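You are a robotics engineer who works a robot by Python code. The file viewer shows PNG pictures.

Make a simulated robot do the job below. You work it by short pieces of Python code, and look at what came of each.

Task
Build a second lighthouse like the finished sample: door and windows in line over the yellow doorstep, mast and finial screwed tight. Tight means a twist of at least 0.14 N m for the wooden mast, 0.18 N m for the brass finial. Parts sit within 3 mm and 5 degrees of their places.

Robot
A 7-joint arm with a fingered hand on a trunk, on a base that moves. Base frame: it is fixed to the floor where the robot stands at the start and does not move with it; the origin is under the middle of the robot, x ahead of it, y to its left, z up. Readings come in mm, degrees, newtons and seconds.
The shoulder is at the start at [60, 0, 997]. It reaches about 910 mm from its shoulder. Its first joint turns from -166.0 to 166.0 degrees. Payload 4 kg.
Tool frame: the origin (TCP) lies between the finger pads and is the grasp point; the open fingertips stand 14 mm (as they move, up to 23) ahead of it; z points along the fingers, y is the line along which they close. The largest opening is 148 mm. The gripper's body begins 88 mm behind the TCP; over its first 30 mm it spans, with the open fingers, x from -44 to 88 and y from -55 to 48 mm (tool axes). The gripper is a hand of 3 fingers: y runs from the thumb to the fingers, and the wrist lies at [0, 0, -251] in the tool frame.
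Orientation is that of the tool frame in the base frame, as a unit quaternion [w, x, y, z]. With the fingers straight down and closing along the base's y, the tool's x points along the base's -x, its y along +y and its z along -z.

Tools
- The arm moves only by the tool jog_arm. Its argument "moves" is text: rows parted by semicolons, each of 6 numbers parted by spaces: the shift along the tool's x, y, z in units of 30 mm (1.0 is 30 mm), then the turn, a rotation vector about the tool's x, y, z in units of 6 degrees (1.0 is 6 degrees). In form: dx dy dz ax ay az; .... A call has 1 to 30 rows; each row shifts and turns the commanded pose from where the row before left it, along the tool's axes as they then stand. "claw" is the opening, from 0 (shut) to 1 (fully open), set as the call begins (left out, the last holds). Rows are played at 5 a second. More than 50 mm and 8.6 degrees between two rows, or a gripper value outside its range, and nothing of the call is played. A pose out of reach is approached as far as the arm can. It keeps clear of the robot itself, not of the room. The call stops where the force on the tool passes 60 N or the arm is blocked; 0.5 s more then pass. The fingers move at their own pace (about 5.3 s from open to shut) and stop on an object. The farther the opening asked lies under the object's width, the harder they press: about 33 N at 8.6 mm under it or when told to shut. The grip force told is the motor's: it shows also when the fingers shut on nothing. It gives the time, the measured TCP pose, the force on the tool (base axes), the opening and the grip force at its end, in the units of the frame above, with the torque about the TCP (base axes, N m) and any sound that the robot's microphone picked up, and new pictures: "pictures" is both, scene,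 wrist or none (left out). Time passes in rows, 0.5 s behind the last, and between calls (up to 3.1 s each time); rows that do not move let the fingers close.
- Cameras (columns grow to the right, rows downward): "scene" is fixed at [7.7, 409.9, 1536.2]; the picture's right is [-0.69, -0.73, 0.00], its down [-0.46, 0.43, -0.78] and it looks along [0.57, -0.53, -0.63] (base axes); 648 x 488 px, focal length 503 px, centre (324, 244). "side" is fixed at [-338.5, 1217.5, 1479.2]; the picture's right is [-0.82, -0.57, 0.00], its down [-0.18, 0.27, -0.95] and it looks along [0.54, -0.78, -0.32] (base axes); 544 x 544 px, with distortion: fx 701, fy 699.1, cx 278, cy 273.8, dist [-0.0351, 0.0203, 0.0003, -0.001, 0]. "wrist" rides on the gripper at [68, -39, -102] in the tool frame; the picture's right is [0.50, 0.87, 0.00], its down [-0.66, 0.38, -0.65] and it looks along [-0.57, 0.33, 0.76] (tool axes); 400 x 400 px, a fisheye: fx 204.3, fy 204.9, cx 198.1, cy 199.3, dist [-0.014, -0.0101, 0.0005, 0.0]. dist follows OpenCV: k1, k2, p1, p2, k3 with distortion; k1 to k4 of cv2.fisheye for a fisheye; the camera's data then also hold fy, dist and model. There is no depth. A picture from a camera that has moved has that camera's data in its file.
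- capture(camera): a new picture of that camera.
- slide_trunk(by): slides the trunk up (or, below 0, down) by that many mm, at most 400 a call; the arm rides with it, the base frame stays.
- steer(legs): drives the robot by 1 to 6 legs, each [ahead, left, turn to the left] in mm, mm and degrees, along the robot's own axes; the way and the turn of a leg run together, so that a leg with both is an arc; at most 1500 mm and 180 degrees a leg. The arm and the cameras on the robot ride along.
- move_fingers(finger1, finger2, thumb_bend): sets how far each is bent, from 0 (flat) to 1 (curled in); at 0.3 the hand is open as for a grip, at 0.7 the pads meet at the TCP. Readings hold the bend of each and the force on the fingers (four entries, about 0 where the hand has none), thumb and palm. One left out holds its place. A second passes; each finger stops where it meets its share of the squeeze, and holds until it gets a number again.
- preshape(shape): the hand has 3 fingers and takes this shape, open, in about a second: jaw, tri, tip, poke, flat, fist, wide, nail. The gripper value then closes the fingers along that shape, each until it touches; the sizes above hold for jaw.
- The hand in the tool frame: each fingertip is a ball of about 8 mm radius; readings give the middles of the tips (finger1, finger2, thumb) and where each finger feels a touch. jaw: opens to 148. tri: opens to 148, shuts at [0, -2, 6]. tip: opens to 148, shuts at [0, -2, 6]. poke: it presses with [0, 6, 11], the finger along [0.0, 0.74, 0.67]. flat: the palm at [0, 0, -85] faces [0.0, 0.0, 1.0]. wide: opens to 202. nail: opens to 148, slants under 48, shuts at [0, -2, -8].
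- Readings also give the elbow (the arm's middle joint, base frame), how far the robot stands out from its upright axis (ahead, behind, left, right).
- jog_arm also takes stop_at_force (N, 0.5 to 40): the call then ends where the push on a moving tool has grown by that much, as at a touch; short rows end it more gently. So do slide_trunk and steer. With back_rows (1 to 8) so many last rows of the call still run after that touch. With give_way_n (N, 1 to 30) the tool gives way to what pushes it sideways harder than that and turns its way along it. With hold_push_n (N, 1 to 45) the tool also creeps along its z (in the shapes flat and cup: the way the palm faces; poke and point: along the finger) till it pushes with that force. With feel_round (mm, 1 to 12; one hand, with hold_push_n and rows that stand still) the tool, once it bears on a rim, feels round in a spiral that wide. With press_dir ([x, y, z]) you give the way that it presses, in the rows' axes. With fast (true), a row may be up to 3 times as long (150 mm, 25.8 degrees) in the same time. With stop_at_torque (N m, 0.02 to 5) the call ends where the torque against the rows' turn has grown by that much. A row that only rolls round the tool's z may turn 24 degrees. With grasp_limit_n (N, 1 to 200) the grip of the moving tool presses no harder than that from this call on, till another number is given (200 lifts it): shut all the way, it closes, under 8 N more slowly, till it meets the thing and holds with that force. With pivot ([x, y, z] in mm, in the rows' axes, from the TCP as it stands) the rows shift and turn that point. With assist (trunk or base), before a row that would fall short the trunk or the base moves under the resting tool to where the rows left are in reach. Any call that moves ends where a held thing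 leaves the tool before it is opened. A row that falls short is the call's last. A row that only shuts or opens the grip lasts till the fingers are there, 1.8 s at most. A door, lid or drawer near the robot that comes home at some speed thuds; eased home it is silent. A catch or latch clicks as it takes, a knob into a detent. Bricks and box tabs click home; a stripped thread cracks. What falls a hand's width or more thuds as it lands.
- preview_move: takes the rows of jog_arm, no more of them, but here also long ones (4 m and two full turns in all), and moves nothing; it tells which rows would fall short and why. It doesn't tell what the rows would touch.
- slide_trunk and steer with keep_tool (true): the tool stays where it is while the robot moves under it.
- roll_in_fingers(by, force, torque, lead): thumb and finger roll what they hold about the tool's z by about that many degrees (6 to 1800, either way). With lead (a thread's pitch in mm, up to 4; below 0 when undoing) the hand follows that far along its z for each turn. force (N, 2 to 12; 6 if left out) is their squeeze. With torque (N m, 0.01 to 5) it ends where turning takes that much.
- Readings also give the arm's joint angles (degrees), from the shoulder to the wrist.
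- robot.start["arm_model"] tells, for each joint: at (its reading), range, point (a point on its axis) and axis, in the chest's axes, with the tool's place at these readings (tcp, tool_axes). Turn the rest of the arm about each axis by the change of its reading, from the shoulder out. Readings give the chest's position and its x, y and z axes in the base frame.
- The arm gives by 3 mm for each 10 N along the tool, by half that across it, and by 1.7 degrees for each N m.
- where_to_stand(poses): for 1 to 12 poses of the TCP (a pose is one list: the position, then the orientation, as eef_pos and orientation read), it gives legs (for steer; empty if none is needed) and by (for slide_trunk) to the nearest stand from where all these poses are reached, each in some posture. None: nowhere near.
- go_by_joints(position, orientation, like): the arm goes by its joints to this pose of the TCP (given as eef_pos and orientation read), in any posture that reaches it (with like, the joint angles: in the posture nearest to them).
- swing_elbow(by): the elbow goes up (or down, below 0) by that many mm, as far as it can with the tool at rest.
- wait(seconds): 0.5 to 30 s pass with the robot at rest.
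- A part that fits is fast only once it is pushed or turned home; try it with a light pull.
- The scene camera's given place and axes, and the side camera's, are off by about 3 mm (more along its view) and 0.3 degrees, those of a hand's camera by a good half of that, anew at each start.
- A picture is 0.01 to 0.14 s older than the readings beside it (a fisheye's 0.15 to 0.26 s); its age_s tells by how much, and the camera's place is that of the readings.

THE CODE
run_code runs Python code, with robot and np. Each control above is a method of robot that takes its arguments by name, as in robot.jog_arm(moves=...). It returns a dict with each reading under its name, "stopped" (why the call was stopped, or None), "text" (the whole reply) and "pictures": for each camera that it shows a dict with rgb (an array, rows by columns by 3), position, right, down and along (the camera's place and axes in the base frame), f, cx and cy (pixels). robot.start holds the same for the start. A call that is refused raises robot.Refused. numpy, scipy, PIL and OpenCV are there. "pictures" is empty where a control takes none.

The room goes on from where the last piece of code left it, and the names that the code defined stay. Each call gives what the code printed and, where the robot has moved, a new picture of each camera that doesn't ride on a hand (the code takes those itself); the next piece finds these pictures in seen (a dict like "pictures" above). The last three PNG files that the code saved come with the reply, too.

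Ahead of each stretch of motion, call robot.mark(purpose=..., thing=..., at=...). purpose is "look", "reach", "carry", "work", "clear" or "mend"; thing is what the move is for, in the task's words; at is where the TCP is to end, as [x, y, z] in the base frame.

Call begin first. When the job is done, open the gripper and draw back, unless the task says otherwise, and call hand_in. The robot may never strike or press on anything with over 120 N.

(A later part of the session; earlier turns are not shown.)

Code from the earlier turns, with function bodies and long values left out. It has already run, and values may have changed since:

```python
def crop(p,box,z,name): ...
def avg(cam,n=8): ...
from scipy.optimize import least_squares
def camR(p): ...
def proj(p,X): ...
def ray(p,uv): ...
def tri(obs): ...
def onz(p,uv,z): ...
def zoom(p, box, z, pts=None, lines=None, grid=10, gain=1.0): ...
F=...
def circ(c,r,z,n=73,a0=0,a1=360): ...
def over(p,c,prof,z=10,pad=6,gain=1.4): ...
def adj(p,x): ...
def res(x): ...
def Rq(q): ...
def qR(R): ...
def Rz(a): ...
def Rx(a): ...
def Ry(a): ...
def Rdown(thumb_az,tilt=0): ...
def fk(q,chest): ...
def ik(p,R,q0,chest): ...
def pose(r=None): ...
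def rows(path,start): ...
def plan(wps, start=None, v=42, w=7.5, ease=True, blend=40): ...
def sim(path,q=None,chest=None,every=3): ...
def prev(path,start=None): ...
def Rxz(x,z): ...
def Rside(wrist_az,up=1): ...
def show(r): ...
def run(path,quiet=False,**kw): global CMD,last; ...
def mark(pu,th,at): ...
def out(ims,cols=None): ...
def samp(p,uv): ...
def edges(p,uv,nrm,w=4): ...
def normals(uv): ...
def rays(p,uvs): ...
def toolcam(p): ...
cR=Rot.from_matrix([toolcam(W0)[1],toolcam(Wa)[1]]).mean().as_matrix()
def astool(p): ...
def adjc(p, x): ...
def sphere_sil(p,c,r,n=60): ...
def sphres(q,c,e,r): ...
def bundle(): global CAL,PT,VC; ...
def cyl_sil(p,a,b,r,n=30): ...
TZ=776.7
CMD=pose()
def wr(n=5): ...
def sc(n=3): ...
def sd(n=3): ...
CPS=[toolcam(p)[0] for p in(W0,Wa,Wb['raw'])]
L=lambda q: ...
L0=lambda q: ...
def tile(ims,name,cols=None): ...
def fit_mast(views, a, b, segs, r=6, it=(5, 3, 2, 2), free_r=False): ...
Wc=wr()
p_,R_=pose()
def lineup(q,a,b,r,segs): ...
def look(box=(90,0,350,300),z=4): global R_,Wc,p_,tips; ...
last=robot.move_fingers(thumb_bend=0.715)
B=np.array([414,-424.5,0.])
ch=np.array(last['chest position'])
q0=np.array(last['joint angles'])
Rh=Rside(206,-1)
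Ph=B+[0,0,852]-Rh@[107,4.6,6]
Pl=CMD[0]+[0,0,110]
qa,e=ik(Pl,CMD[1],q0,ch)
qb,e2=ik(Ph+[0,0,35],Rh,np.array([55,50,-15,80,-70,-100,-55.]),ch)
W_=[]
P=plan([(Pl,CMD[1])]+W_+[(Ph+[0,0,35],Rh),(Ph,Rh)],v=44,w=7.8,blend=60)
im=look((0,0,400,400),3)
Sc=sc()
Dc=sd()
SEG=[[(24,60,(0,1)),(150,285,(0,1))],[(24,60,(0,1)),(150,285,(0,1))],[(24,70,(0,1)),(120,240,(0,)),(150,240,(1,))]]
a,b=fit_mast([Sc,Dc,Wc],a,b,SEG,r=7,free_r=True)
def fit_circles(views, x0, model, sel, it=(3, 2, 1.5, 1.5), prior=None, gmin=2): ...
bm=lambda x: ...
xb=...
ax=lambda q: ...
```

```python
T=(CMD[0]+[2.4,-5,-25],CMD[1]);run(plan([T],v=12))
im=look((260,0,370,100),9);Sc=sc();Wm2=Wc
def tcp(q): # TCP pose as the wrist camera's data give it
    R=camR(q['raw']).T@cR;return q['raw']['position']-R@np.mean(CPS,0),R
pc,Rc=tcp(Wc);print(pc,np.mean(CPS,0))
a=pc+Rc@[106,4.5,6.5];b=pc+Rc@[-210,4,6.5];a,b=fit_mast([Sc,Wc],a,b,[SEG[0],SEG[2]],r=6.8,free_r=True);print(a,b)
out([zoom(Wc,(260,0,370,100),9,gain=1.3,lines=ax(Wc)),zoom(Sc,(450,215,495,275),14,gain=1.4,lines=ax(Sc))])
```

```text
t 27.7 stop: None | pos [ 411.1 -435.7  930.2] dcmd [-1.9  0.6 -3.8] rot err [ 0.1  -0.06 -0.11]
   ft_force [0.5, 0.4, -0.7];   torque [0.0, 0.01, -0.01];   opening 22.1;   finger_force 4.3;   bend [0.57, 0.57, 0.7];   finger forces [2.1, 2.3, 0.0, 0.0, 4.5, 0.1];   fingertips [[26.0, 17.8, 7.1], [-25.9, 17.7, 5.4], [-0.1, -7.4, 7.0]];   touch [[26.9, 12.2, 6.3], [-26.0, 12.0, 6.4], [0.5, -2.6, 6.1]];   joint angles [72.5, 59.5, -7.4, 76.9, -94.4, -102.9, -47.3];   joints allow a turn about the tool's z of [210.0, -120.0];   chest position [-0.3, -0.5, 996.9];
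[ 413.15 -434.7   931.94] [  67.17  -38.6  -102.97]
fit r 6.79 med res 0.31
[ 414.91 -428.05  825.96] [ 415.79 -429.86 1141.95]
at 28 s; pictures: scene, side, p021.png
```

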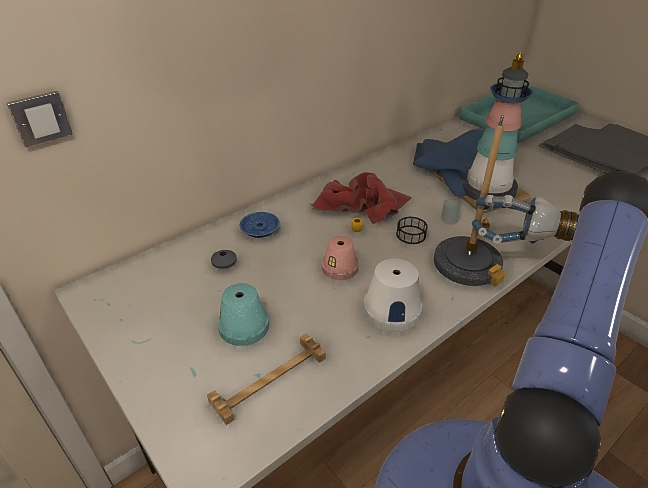

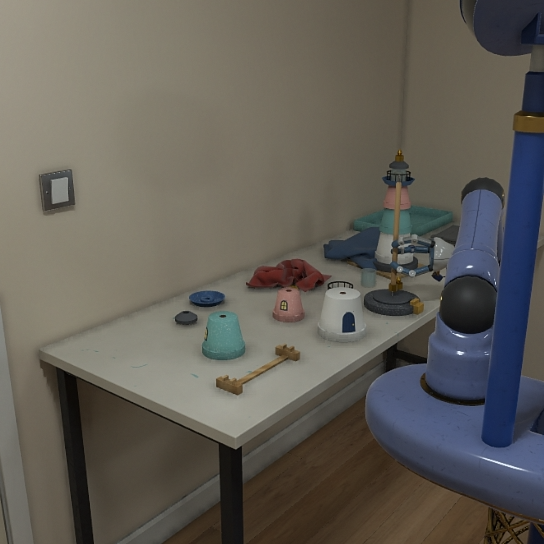

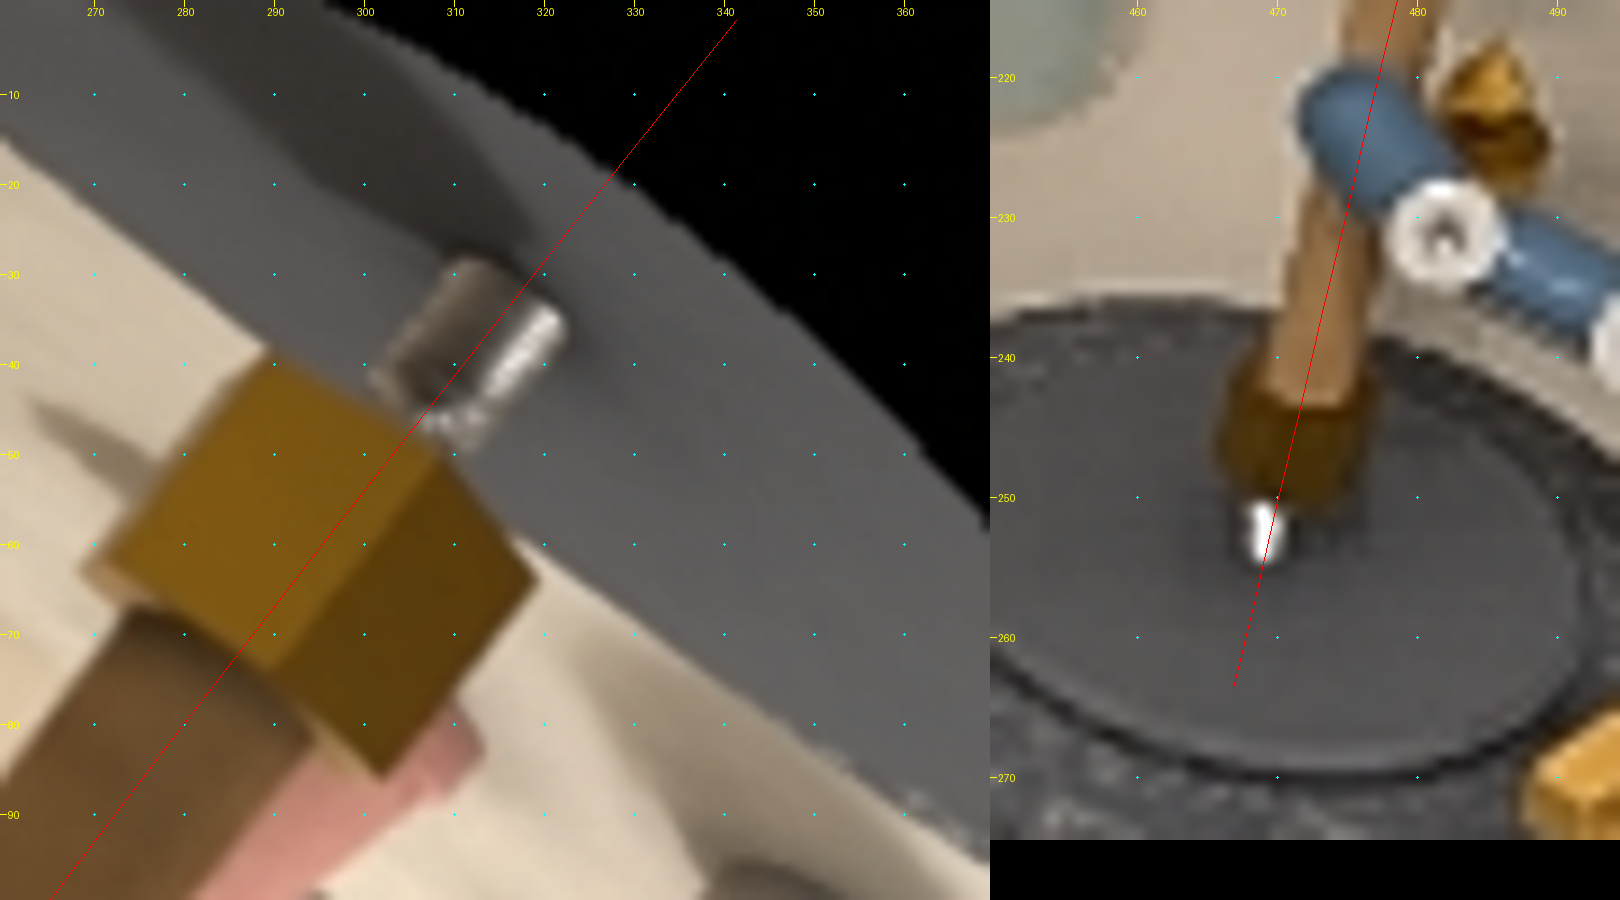

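```python
p0=CMD[0]+[0.55,0.4,0];zs=[1.5,3.5,5]+list(np.arange(6,17.1,1))
r=run([(p0-[0,0,z],CMD[1]) for z in zs],stop_at_force=2.0)
print(r['text'][:300])
im=look((260,0,370,100),9);pc,Rc=tcp(Wc);print(pc);Sc=sc()
out([im,zoom(Sc,(450,215,495,275),14,gain=1.4,lines=ax(Sc))])
```

```text
t 28.9 stop: stopped in row 3: the force on the tool changed by as much as was asked; the commanded pose now lies on the row's line, as far along as the tool got | pos [ 412.4 -436.3  929. ] dcmd [-1.2 -0.4 12. ] rot err [ 0.1  -0.06 -0.27]
   ft_force [0.4, 0.8, 0.9];   torque [0.01, -0.01, 0.03];   opening 21.9;   finger_force 5.1;   bend [0.57, 0.57, 0.7];   finger forces [2.3, 2.0, 0.1, 0.0, 4.6, 0.1];   fingertips [[26.0, 17.8, 7.1], [-26.9, 17.9, 7.4], [-0.1, -7.4, 7.0]];   touch [[25.7, 11.8, 5.8], [-26.9, 11.9, 6.3], [0.9, -2.7, 5.9]];   joint angles [72.4, 59.8, -7.4, 76.5, -94.3, -102.8, -47.2];   joints allow a turn about the tool's z of [210.0, -120.0];   chest position [-0.3, -0.3, 996.9];   stopped in row 3 the force on the tool changed by as much as was asked; the commanded pose now lies on the row's line, as far along as the tool got;
time_s: 28.9
eef_pos: [412.4, -436.3, 929.0]
orientation: [0.69, -0.157, 0.689, 0.158]
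ft_force: [0.4, 0.8, 0.9]
torque: [0.01, -0.01, 0.03]
opening: 21.9
finger_force: 5.1
shape: fingers
bend: [0.57, 0.57, 0.7]
finger forces: [2.3, 2.0, 0.1, 0.0, 4.6, 0.1]
fingertips: [[26.0, 17.8, 7.1], [-26.9, 17
[ 413.31 -436.34  930.65]
at 29 s; pictures: scene, side, p022.png
```

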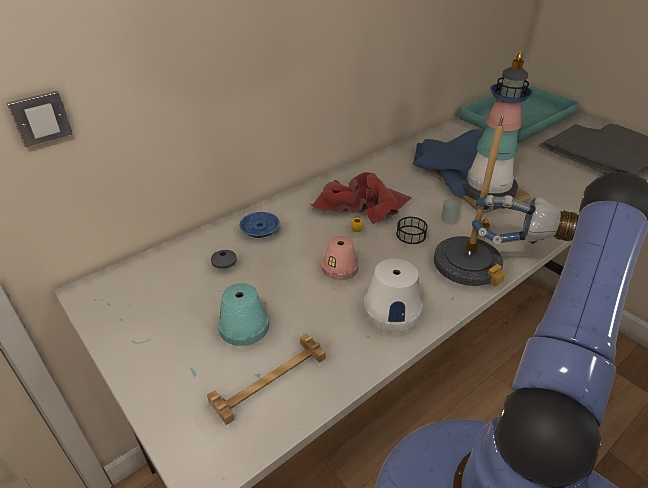

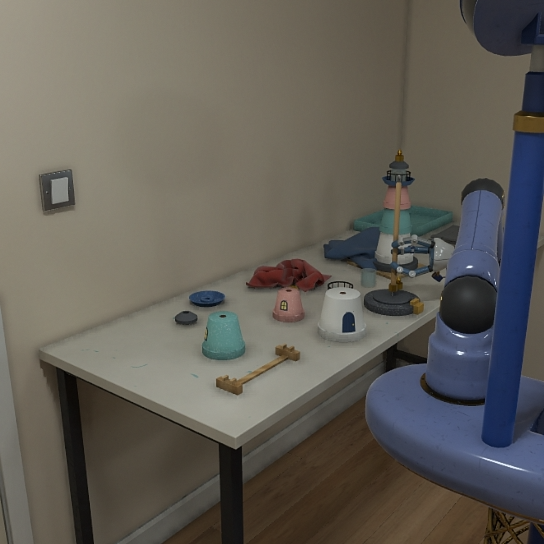

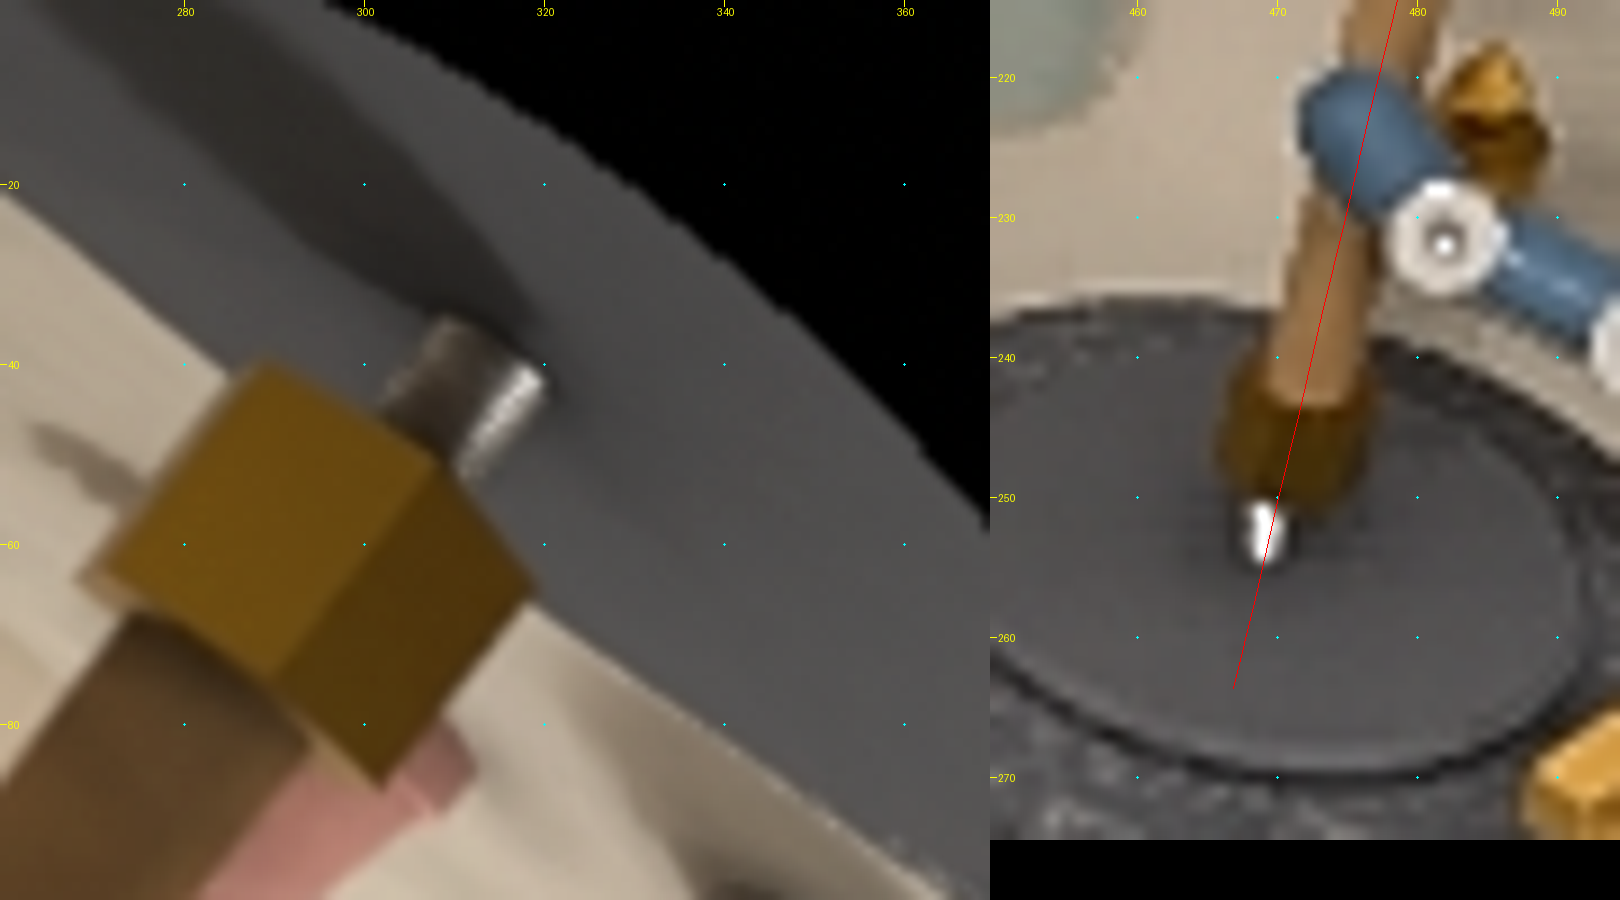

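```python
a=pc+Rc@[106,4.5,6.5];b=pc+Rc@[-210,4,6.5];a,b=fit_mast([Sc,Wc],a,b,[SEG[0],SEG[2]],r=6.8,free_r=True);print(a,b,(a-pc)@Rc,(b-pc)@Rc)
def onaxis(q,uv,c,r=0):
    o,d=ray(q,uv);h=np.linalg.norm(d[:2]);t=(np.array(c[:2])-o[:2])@d[:2]/h/h;X=o+t*d;lat=np.cross(np.r_[d[:2]/h,0],np.r_[X[:2]-c[:2],0])[2]
    if r: X=o+(t-np.sqrt(max(r*r-lat*lat,0))/h)*d
    return X.round(2),round(lat,2)
print('stud foot',onaxis(Wc,(307.3,35),a),onaxis(Wc,(320.3,42.8),a))
print('nut bottom',onaxis(Wc,(308.3,50.3),a,12.1),onaxis(Wc,(289,39),a,12.1),onaxis(Wc,(319.3,65),a,12.1),'top',onaxis(Wc,(289,75),a,12.1))
print('before: foot',onaxis(Wm2,(309.8,29),a),onaxis(Wm2,(322.5,36.5),a),'top',onaxis(Wm2,(300.3,41.3),a),onaxis(Wm2,(312.5,49),a))
print('scene stud top',onaxis(Sc,F['stud']['S'],a),'foot',onaxis(Sc,(468.9,254.7),a,3))
Dc=sd();out([zoom(Dc,(375,270,410,305),16,gain=1.6),zoom(VC['D'],(375,270,410,305),16,gain=1.6),zoom(VC['S'],(450,230,490,265),16,gain=1.6)])
```

```text
fit r 6.80 med res 0.27
[ 415.35 -429.66  824.66] [ 416.22 -430.87 1140.66] [106.     5.11   4.59] [-210.      3.74    5.26]
stud foot (array([ 417.69, -431.95,  815.25]), np.float64(-3.28)) (array([ 411.71, -426.57,  814.07]), np.float64(4.77))
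nut bottom (array([ 405.83, -437.13,  827.39]), np.float64(2.14)) (array([ 416.48, -441.7 ,  827.49]), np.float64(-9.64)) (array([ 403.91, -425.69,  827.94]), np.float64(11.51)) top (array([ 405.91, -437.23,  845.51]), np.float64(2.01))
before: foot (array([ 417.21, -431.49,  812.2 ]), np.float64(-2.61)) (array([ 411.43, -426.28,  811.01]), np.float64(5.17)) top (array([ 417.18, -431.47,  823.29]), np.float64(-2.58)) (array([ 411.58, -426.39,  822.52]), np.float64(4.99))
scene stud top (array([ 416.16, -429.26,  814.75]), np.float64(0.9)) foot (array([ 414.61, -426.75,  803.02]), np.float64(0.61))
at 29 s; pictures: p023.png
```

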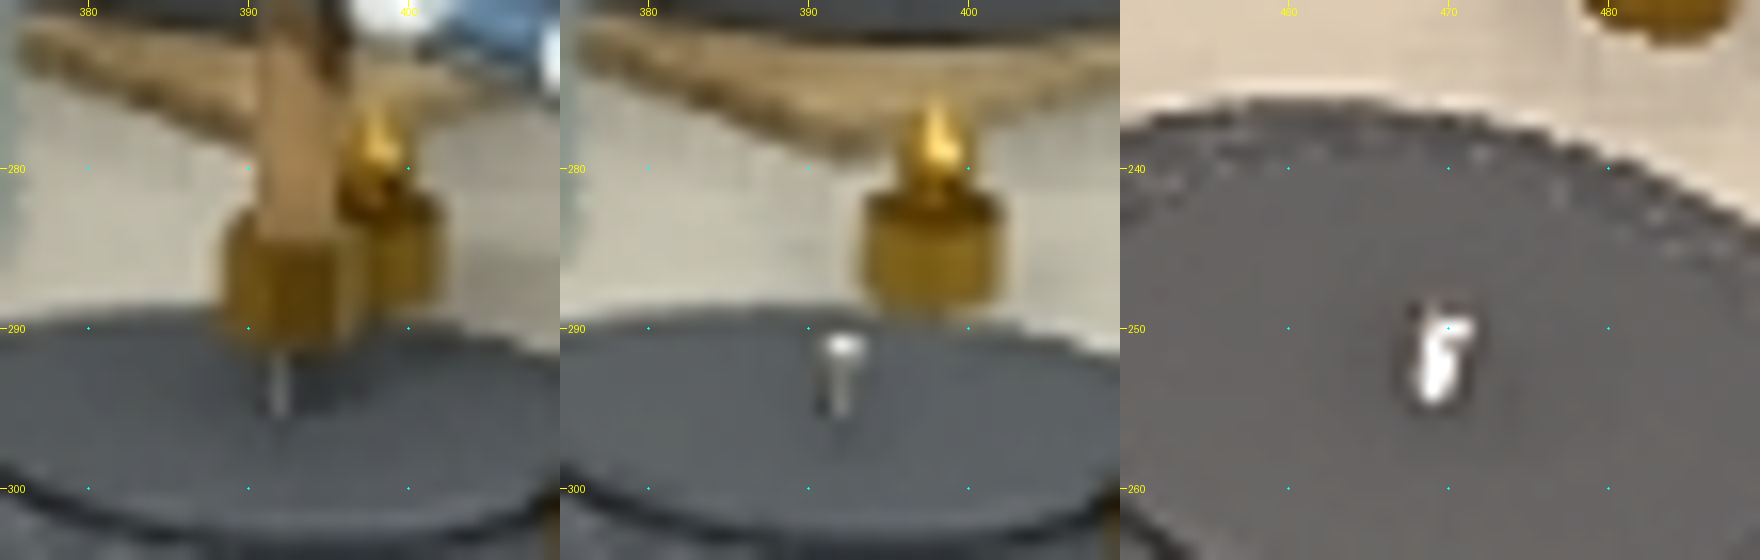

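```python
Wm3=Wc;Sm3=Sc;Dm3=Dc
bm=lambda x:[(np.array([x[0],x[1],TZ]),x[2]),(np.array([x[0],x[1],x[3]]),x[2]),(np.array([x[0],x[1],x[5]]),x[4])]
def latS(q,c,ref):
    d=np.array(ref[:2])-q['position'][:2];d/=np.linalg.norm(d);e=np.array(c[:2])-ref[:2];return d[0]*e[1]-d[1]*e[0]
for q in(VC['S'],VC['D']):
    xb=fit_circles([q],[416,-427.3,74.3,798.4,53,803],bm,[[(0,-85,30),(1,88,268)]],prior=[3,3,3,3,.1,.1]);print('lat',latS(q,xb,a))
for q in(Sc,Dc):
    o=[]
    for s in [24,28,32,36,40,50,160,180,200,220,240,260]:
        u=(b-a)/316;S=cyl_sil(q,a+u*(s-4),a+u*(s+4),6.8,5);E=[edges(q,k,normals(k),1.5)[0].mean(0) for k in S];l=[onaxis(q,e,a+u*s)[1] for e in E];o.append((s,round(float(np.mean(l)),1),round(float(np.ptp(l)),1)))
    print(o)
tips=[pc+Rc@np.array(t) for t in last['fingertips']]
out([zoom(Sc,(430,185,520,290),9,gain=1.5,lines=[sphere_sil(Sc,t,8) for t in tips]+[proj(Sc,circ(c,r,c[2])) for c,r in bm(xb)]),zoom(Dc,(360,230,430,320),10,gain=1.6,lines=[sphere_sil(Dc,t,8) for t in tips])])
```

```text
fit [ 416.49 -428.85   75.46  796.04   53.    803.  ] med res px 0.08
lat 1.3818834834239846
fit [ 415.63 -428.61   75.18  797.66   53.    803.  ] med res px 0.07
lat 0.6892586619953309
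[(24, 0.2, 13.1), (28, 0.2, 13.3), (32, -0.2, 14.4), (36, -0.4, 14.7), (40, -0.4, 14.4), (50, -0.4, 14.5), (160, -0.0, 14.1), (180, 0.0, 13.9), (200, 0.1, 14.1), (220, 0.3, 14.2), (240, 0.2, 13.1), (260, -0.2, 13.9)]
[(24, 0.0, 15.5), (28, -0.8, 17.4), (32, -0.7, 20.6), (36, -0.6, 18.9), (40, -0.3, 17.2), (50, -0.4, 15.6), (160, -0.4, 14.3), (180, -0.0, 14.1), (200, -0.2, 14.9), (220, 0.6, 13.1), (240, 0.1, 15.3), (260, -0.5, 14.4)]
at 29 s; pictures: p024.png
```

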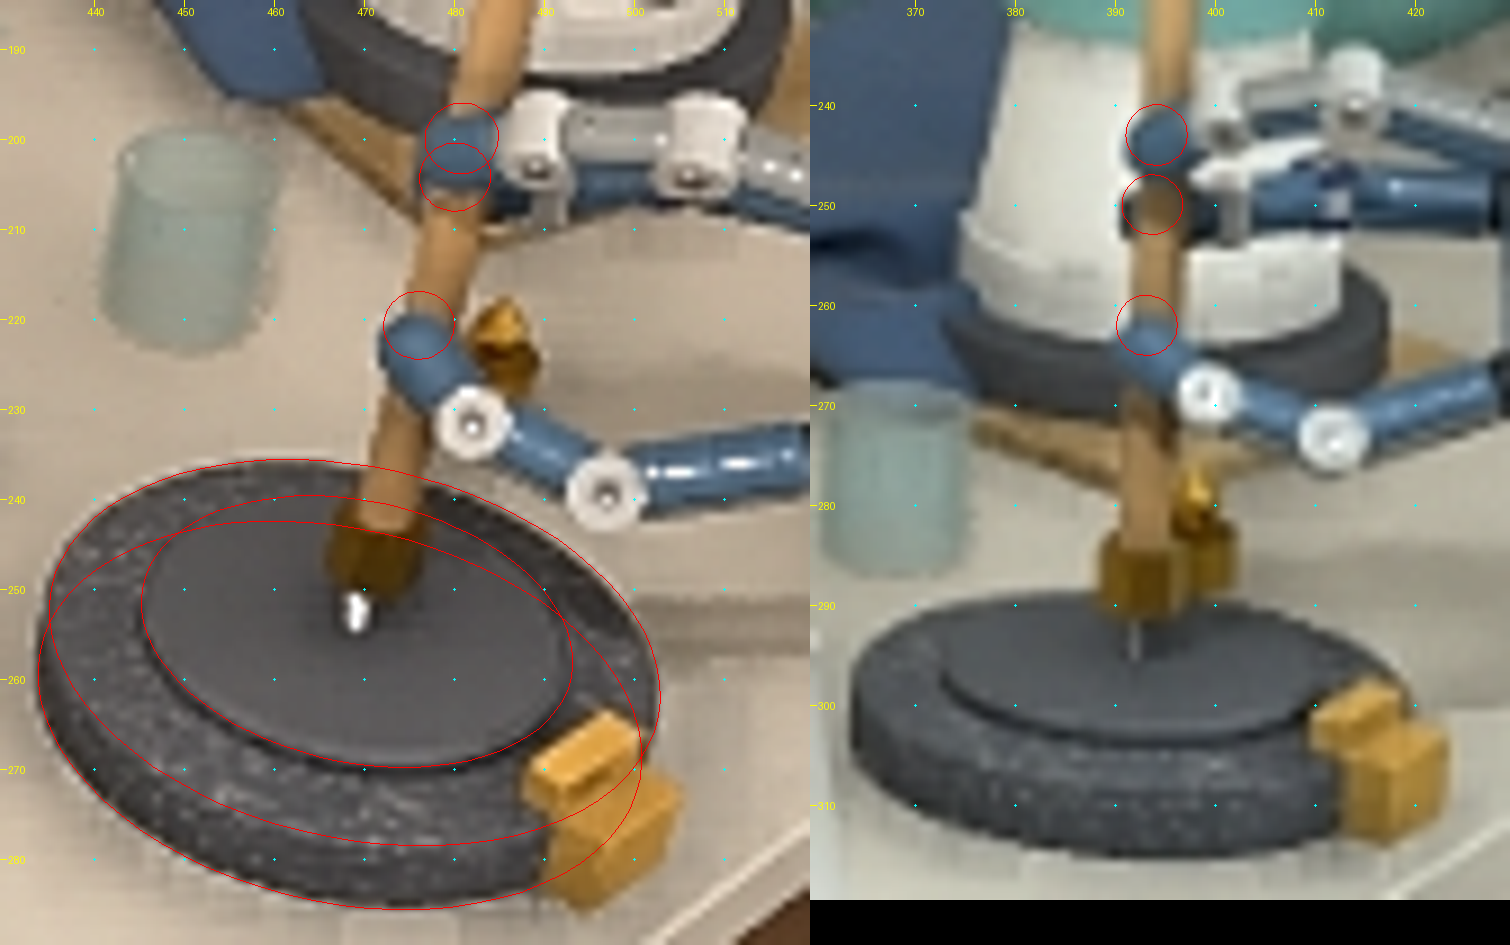

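```python
p0=CMD[0].copy();R0=CMD[1];d=np.array([0.6,1.8,0])
P=[(p0+d*.3+[0,0,1.2],R0),(p0+d+[0,0,1.5],R0)]+[(p0+d-[0,0,z],R0) for z in np.arange(-1,9.1,0.8)]
r=run(P,stop_at_force=2.5)
im=look((260,0,370,100),9);pc,Rc=tcp(Wc);print(pc);Sc=sc()
out([im,zoom(Sc,(450,215,495,275),14,gain=1.4)])
```

```text
t 32.2 stop: None | pos [ 412.4 -434.4  920.7] dcmd [-0.6  0.1  0.3] rot err [-0.1   0.06 -0.06]
   ft_force [-1.9, -1.5, -0.5];   torque [0.0, 0.01, 0.03];   opening 21.9;   finger_force 4.6;   bend [0.57, 0.57, 0.7];   finger forces [2.0, 2.1, 0.0, 0.0, 4.6, 0.0];   fingertips [[27.2, 18.1, 7.7], [-26.2, 18.2, 6.2], [-0.1, -7.4, 7.0]];   touch [[27.1, 12.3, 5.8], [-26.2, 12.3, 5.5], [-0.8, -2.2, 6.0]];   joint angles [72.3, 60.4, -7.4, 77.1, -94.3, -102.6, -48.4];   joints allow a turn about the tool's z of [220.0, -120.0];   chest position [-0.4, -0.4, 996.9];
[ 414.03 -434.23  921.77]
at 32 s; pictures: scene, side, p025.png
```

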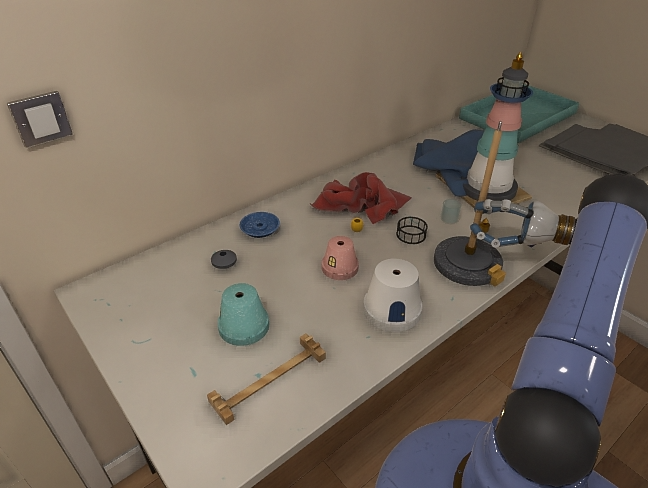

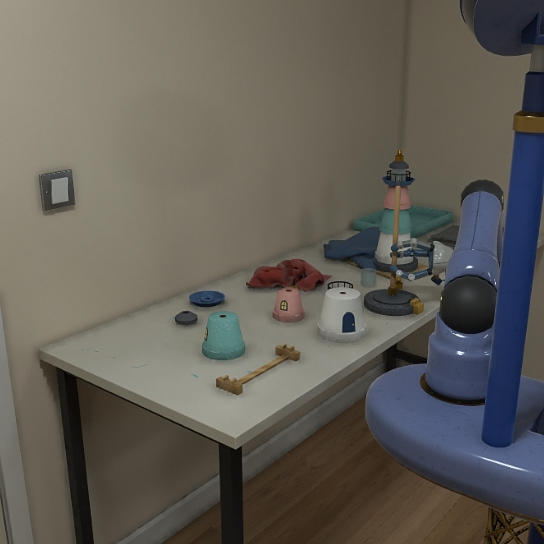

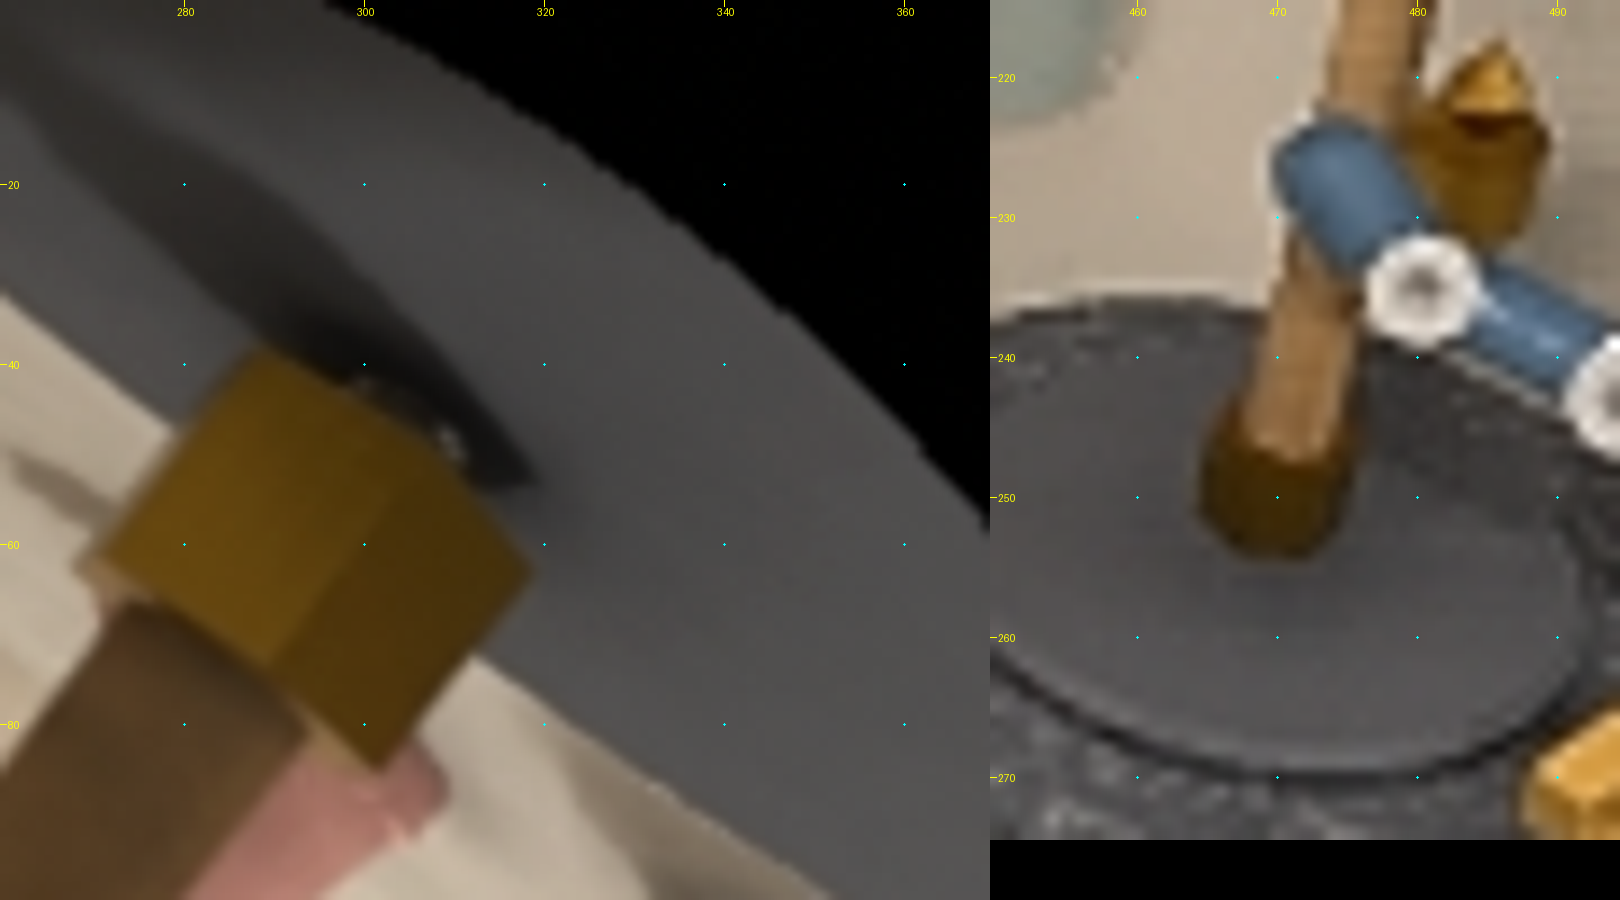

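```python
p0=CMD[0].copy();R0=CMD[1];d=np.array([-0.8,-0.6,0])
r=run([(p0+d-[0,0,z],R0) for z in np.arange(0.3,4.6,0.6)],stop_at_force=2.5)
im=look((260,0,370,100),9);pc,Rc=tcp(Wc);print(pc);Sc=sc()
out([im,zoom(Sc,(450,215,495,275),14,gain=1.4)])
```

```text
t 33.4 stop: stopped in row 3: the force on the tool changed by as much as was asked; the commanded pose now lies on the row's line, as far along as the tool got | pos [ 412.  -434.7  920.7] dcmd [-0.2  0.4  4.8] rot err [-0.19  0.12  0.  ]
   ft_force [1.3, 1.3, -1.3];   torque [0.01, 0.0, -0.01];   opening 21.9;   finger_force 4.0;   bend [0.57, 0.57, 0.7];   finger forces [2.1, 2.2, 0.1, 0.0, 4.4, 0.0];   fingertips [[26.4, 17.5, 6.5], [-25.6, 18.3, 6.7], [-0.1, -7.4, 7.0]];   touch [[26.6, 11.7, 6.8], [-26.3, 12.3, 6.1], [0.2, -1.7, 6.6]];   joint angles [72.3, 60.4, -7.4, 77.0, -94.4, -102.7, -48.4];   joints allow a turn about the tool's z of [220.0, -120.0];   chest position [-0.2, -0.3, 996.8];   stopped in row 3 the force on the tool changed by as much as was asked; the commanded pose now lies on the row's line, as far along as the tool got;
[ 413.48 -434.55  921.71]
at 33 s; pictures: scene, side, p026.png
```

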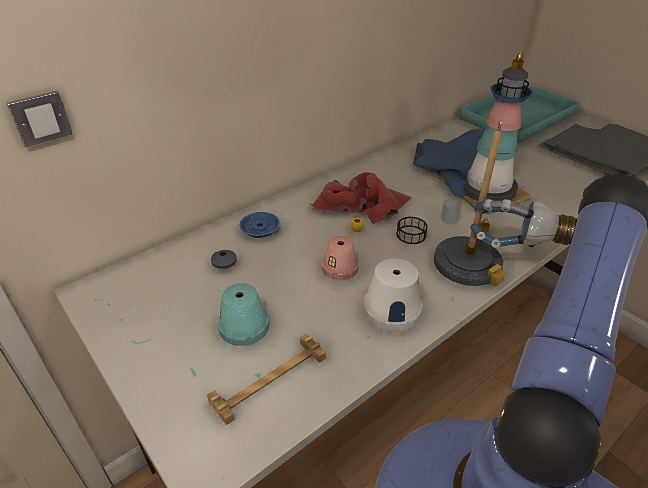

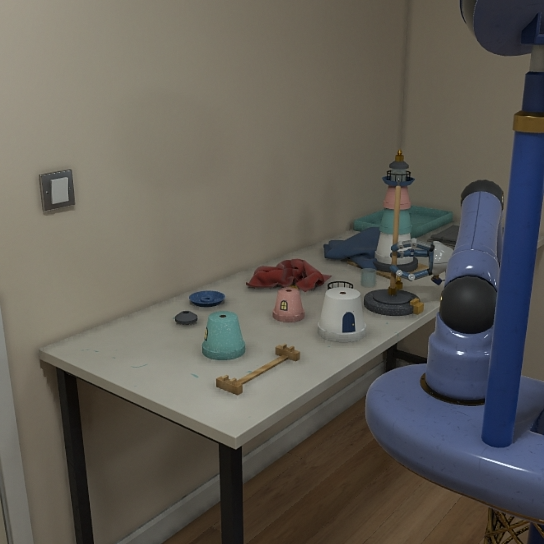

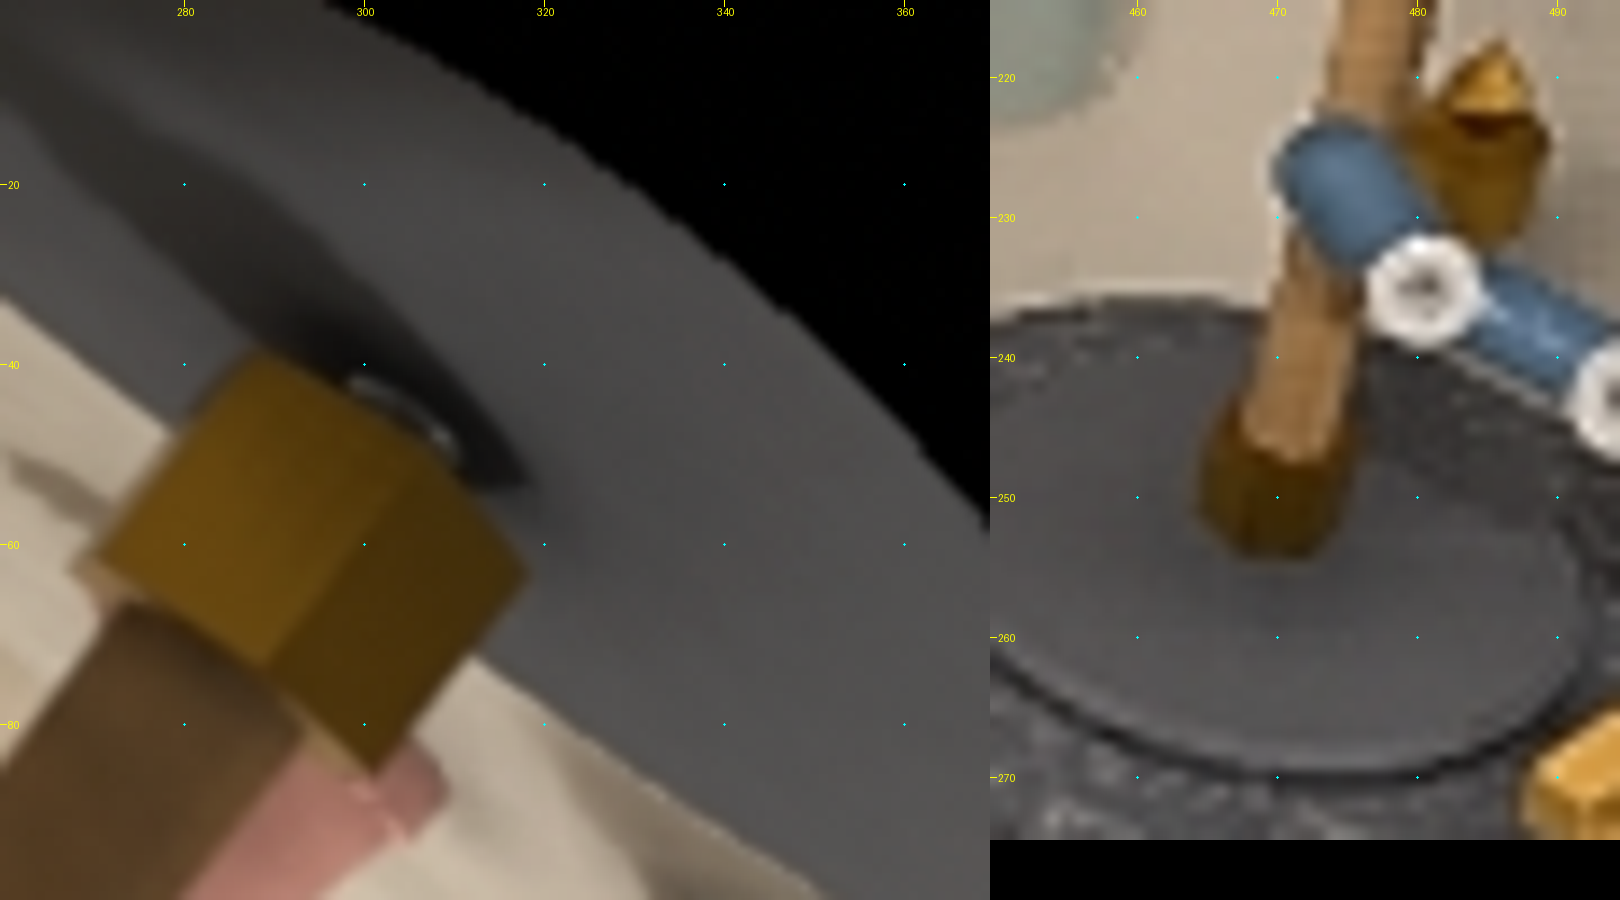

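```python
p0=CMD[0].copy();R0=CMD[1];d=np.array([0.3,0.25,0])
r=run([(p0+d-[0,0,z],R0) for z in [0.3,.9,1.5,2.1,2.7,2.7,2.7,2.7]],stop_at_force=4)
im=look((260,0,370,100),9);pc,Rc=tcp(Wc);print(pc);Sc=sc()
out([im,zoom(Sc,(450,215,495,275),14,gain=1.4)])
```

```text
t 35.1 stop: stopped in row 6: the force on the tool changed by as much as was asked; the commanded pose now lies on the row's line, as far along as the tool got | pos [ 413.4 -433.6  918.2] dcmd [1.1 0.8 0.2] rot err [ 0.1  -0.06 -0.06]
   ft_force [0.5, 0.5, 1.4];   torque [0.03, -0.03, -0.02];   opening 21.6;   finger_force 4.7;   bend [0.57, 0.57, 0.7];   finger forces [2.2, 2.2, 0.0, 0.0, 4.6, 0.0];   fingertips [[26.4, 17.5, 6.5], [-27.1, 18.0, 6.8], [-0.1, -7.4, 7.0]];   touch [[26.1, 12.1, 6.5], [-26.4, 11.2, 6.1], [0.0, -1.9, 6.5]];   joint angles [72.3, 60.5, -7.4, 77.0, -94.3, -102.7, -48.4];   joints allow a turn about the tool's z of [220.0, -120.0];   chest position [-0.4, -0.2, 996.9];   stopped in row 6 the force on the tool changed by as much as was asked; the commanded pose now lies on the row's line, as far along as the tool got;
[ 412.61 -432.59  919.53]
at 35 s; pictures: scene, side, p027.png
```

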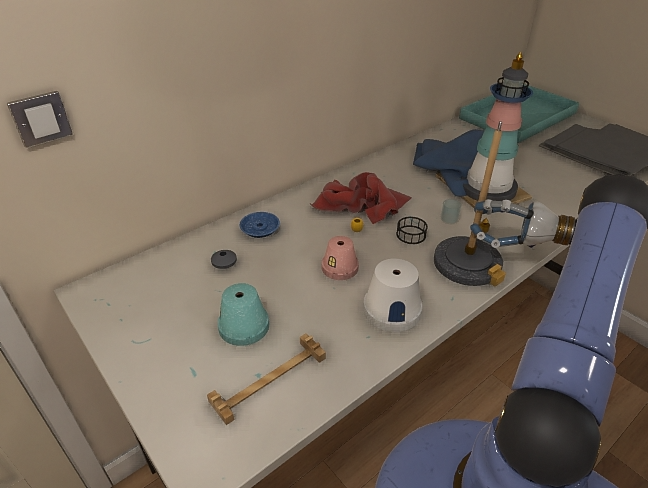

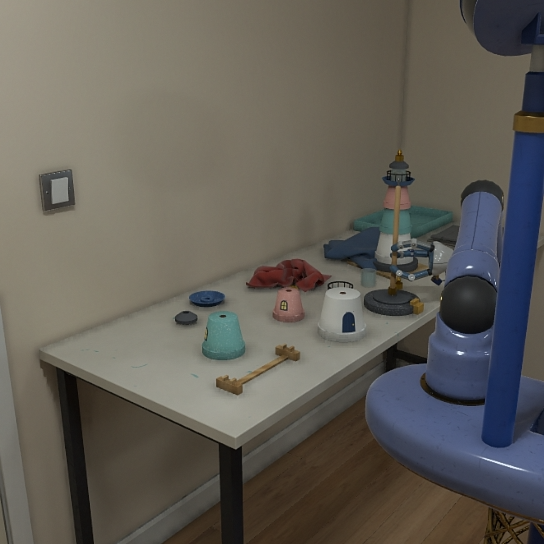

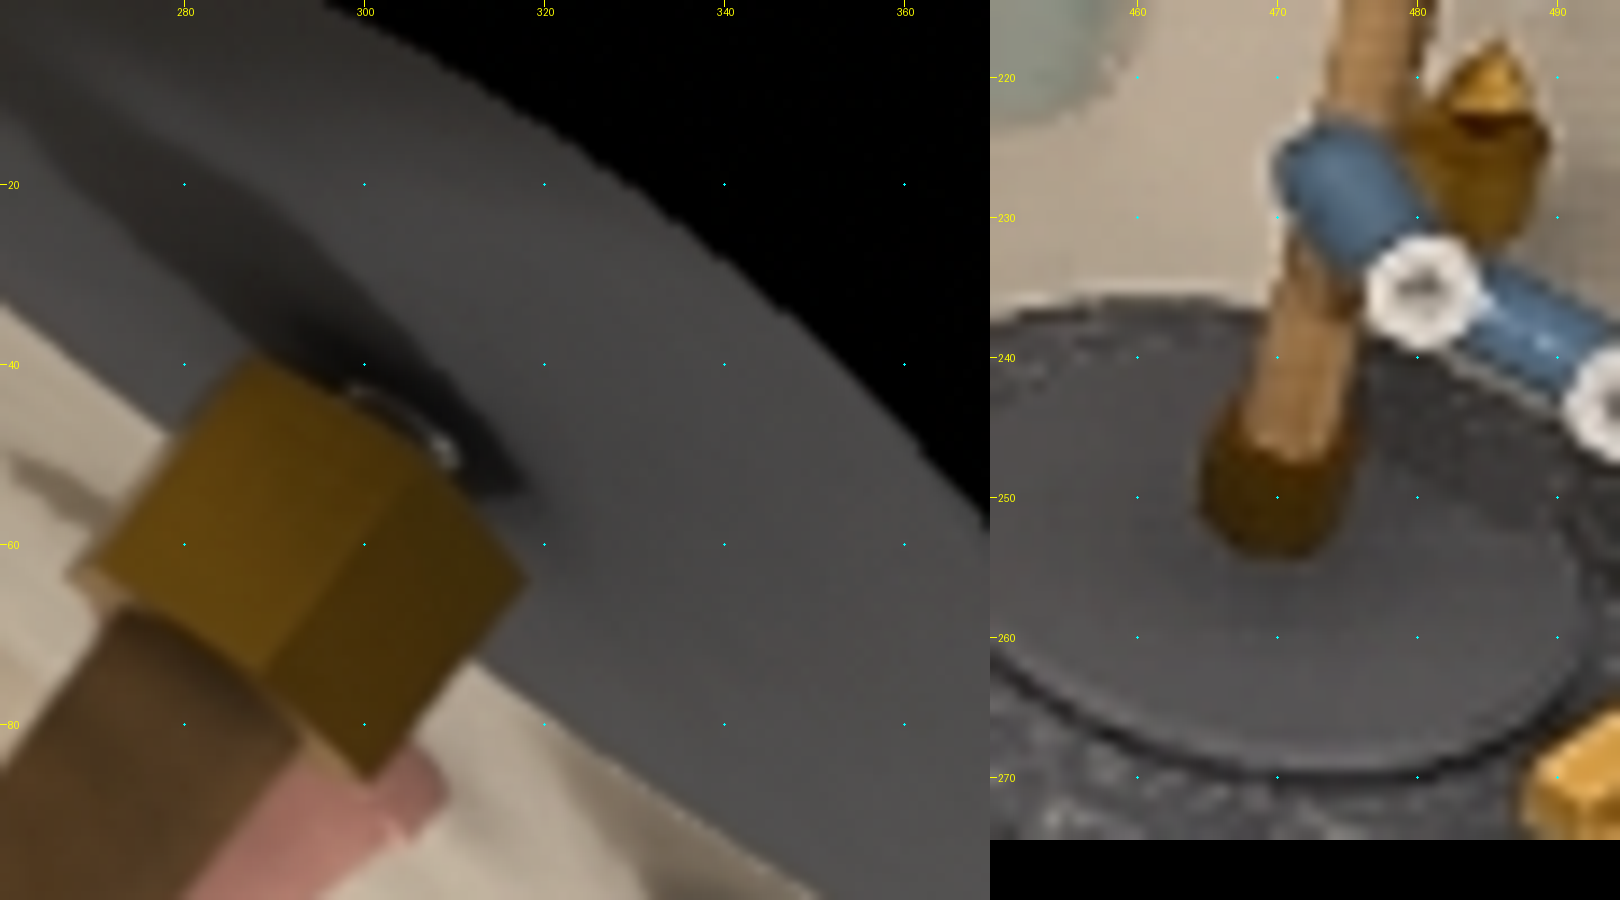

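```python
Wm4=Wc;Sm4=Sc;Dm4=sd()
a=pc+Rc@[104,4.5,6.5];b=pc+Rc@[-212,4,6.5];a,b=fit_mast([Sc,Wc],a,b,[SEG[0],SEG[2]],r=6.8,free_r=True);print(a,b)
T=(CMD[0]+CMD[1]@[0,0,-55],CMD[1]);mark('clear','mast',T[0]+[0,0,150])
last=robot.move_fingers(finger1=0.52,finger2=0.52,thumb_bend=0.54);show(last)
run(plan([T],v=30))
last=robot.slide_trunk(by=150);CMD=(CMD[0]+[0,0,150],CMD[1]);show(last)
```

```text
fit r 6.78 med res 0.27
[ 415.33 -426.21  815.55] [ 414.88 -426.83 1131.55]
t 36.4 stop: None | pos [ 413.4 -433.7  917.9] dcmd [ 0.  -0.1 -0.3] rot err [0.   0.   0.16]
   ft_force [0.2, 0.2, 0.7];   mean force [0.2, -0.06, 0.33];   torque [-0.06, -0.02, 0.0];   opening 39.7;   finger_force 0.1;   bend [0.52, 0.52, 0.62];   finger forces [0.0, 0.0, 0.1, 0.1, 0.0, 0.1];   fingertips [[36.0, 21.2, 5.6], [-35.0, 21.4, 5.0], [0.1, -20.6, 5.0]];   joint angles [72.3, 60.5, -7.4, 76.9, -94.3, -102.7, -48.4];   chest position [-0.3, -0.3, 996.9];
t 37.7 stop: None | pos [ 362.3 -454.5  920.8] dcmd [-1.5  2.9  2.6] rot err [ 0.06  0.1  -0.1 ]
   ft_force [-0.6, 0.1, 0.1];   torque [0.03, 0.0, 0.01];   opening 53.3;   finger_force 0.0;   bend [0.52, 0.52, 0.54];   finger forces [0.1, 0.0, 0.1, 0.1, 0.0, 0.1];   fingertips [[36.0, 21.2, 5.6], [-35.0, 21.4, 5.0], [-0.1, -38.7, 5.6]];   joint angles [81.7, 62.0, -1.1, 72.7, -102.1, -103.3, -46.3];   joints allow a turn about the tool's z of [220.0, -130.0];   chest position [-0.2, -0.3, 996.5];
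t 39.9 stop: None | pos [ 362.3 -456.8 1069.7] dcmd [-1.5  0.6  1.5] rot err [-0.08 -0.02  0.24]
   ft_force [0.9, 0.5, 1.5];   torque [0.0, 0.03, -0.02];   opening 53.3;   finger_force 0.1;   bend [0.52, 0.52, 0.54];   finger forces [0.0, 0.0, 0.1, 0.1, 0.0, 0.0];   fingertips [[36.0, 21.2, 5.6], [-35.0, 21.4, 5.0], [-0.1, -38.7, 5.6]];   joint angles [81.6, 62.3, -1.2, 72.4, -102.1, -103.4, -46.3];   chest position [0.7, -0.6, 1146.4];
at 40 s; pictures: scene, side
```

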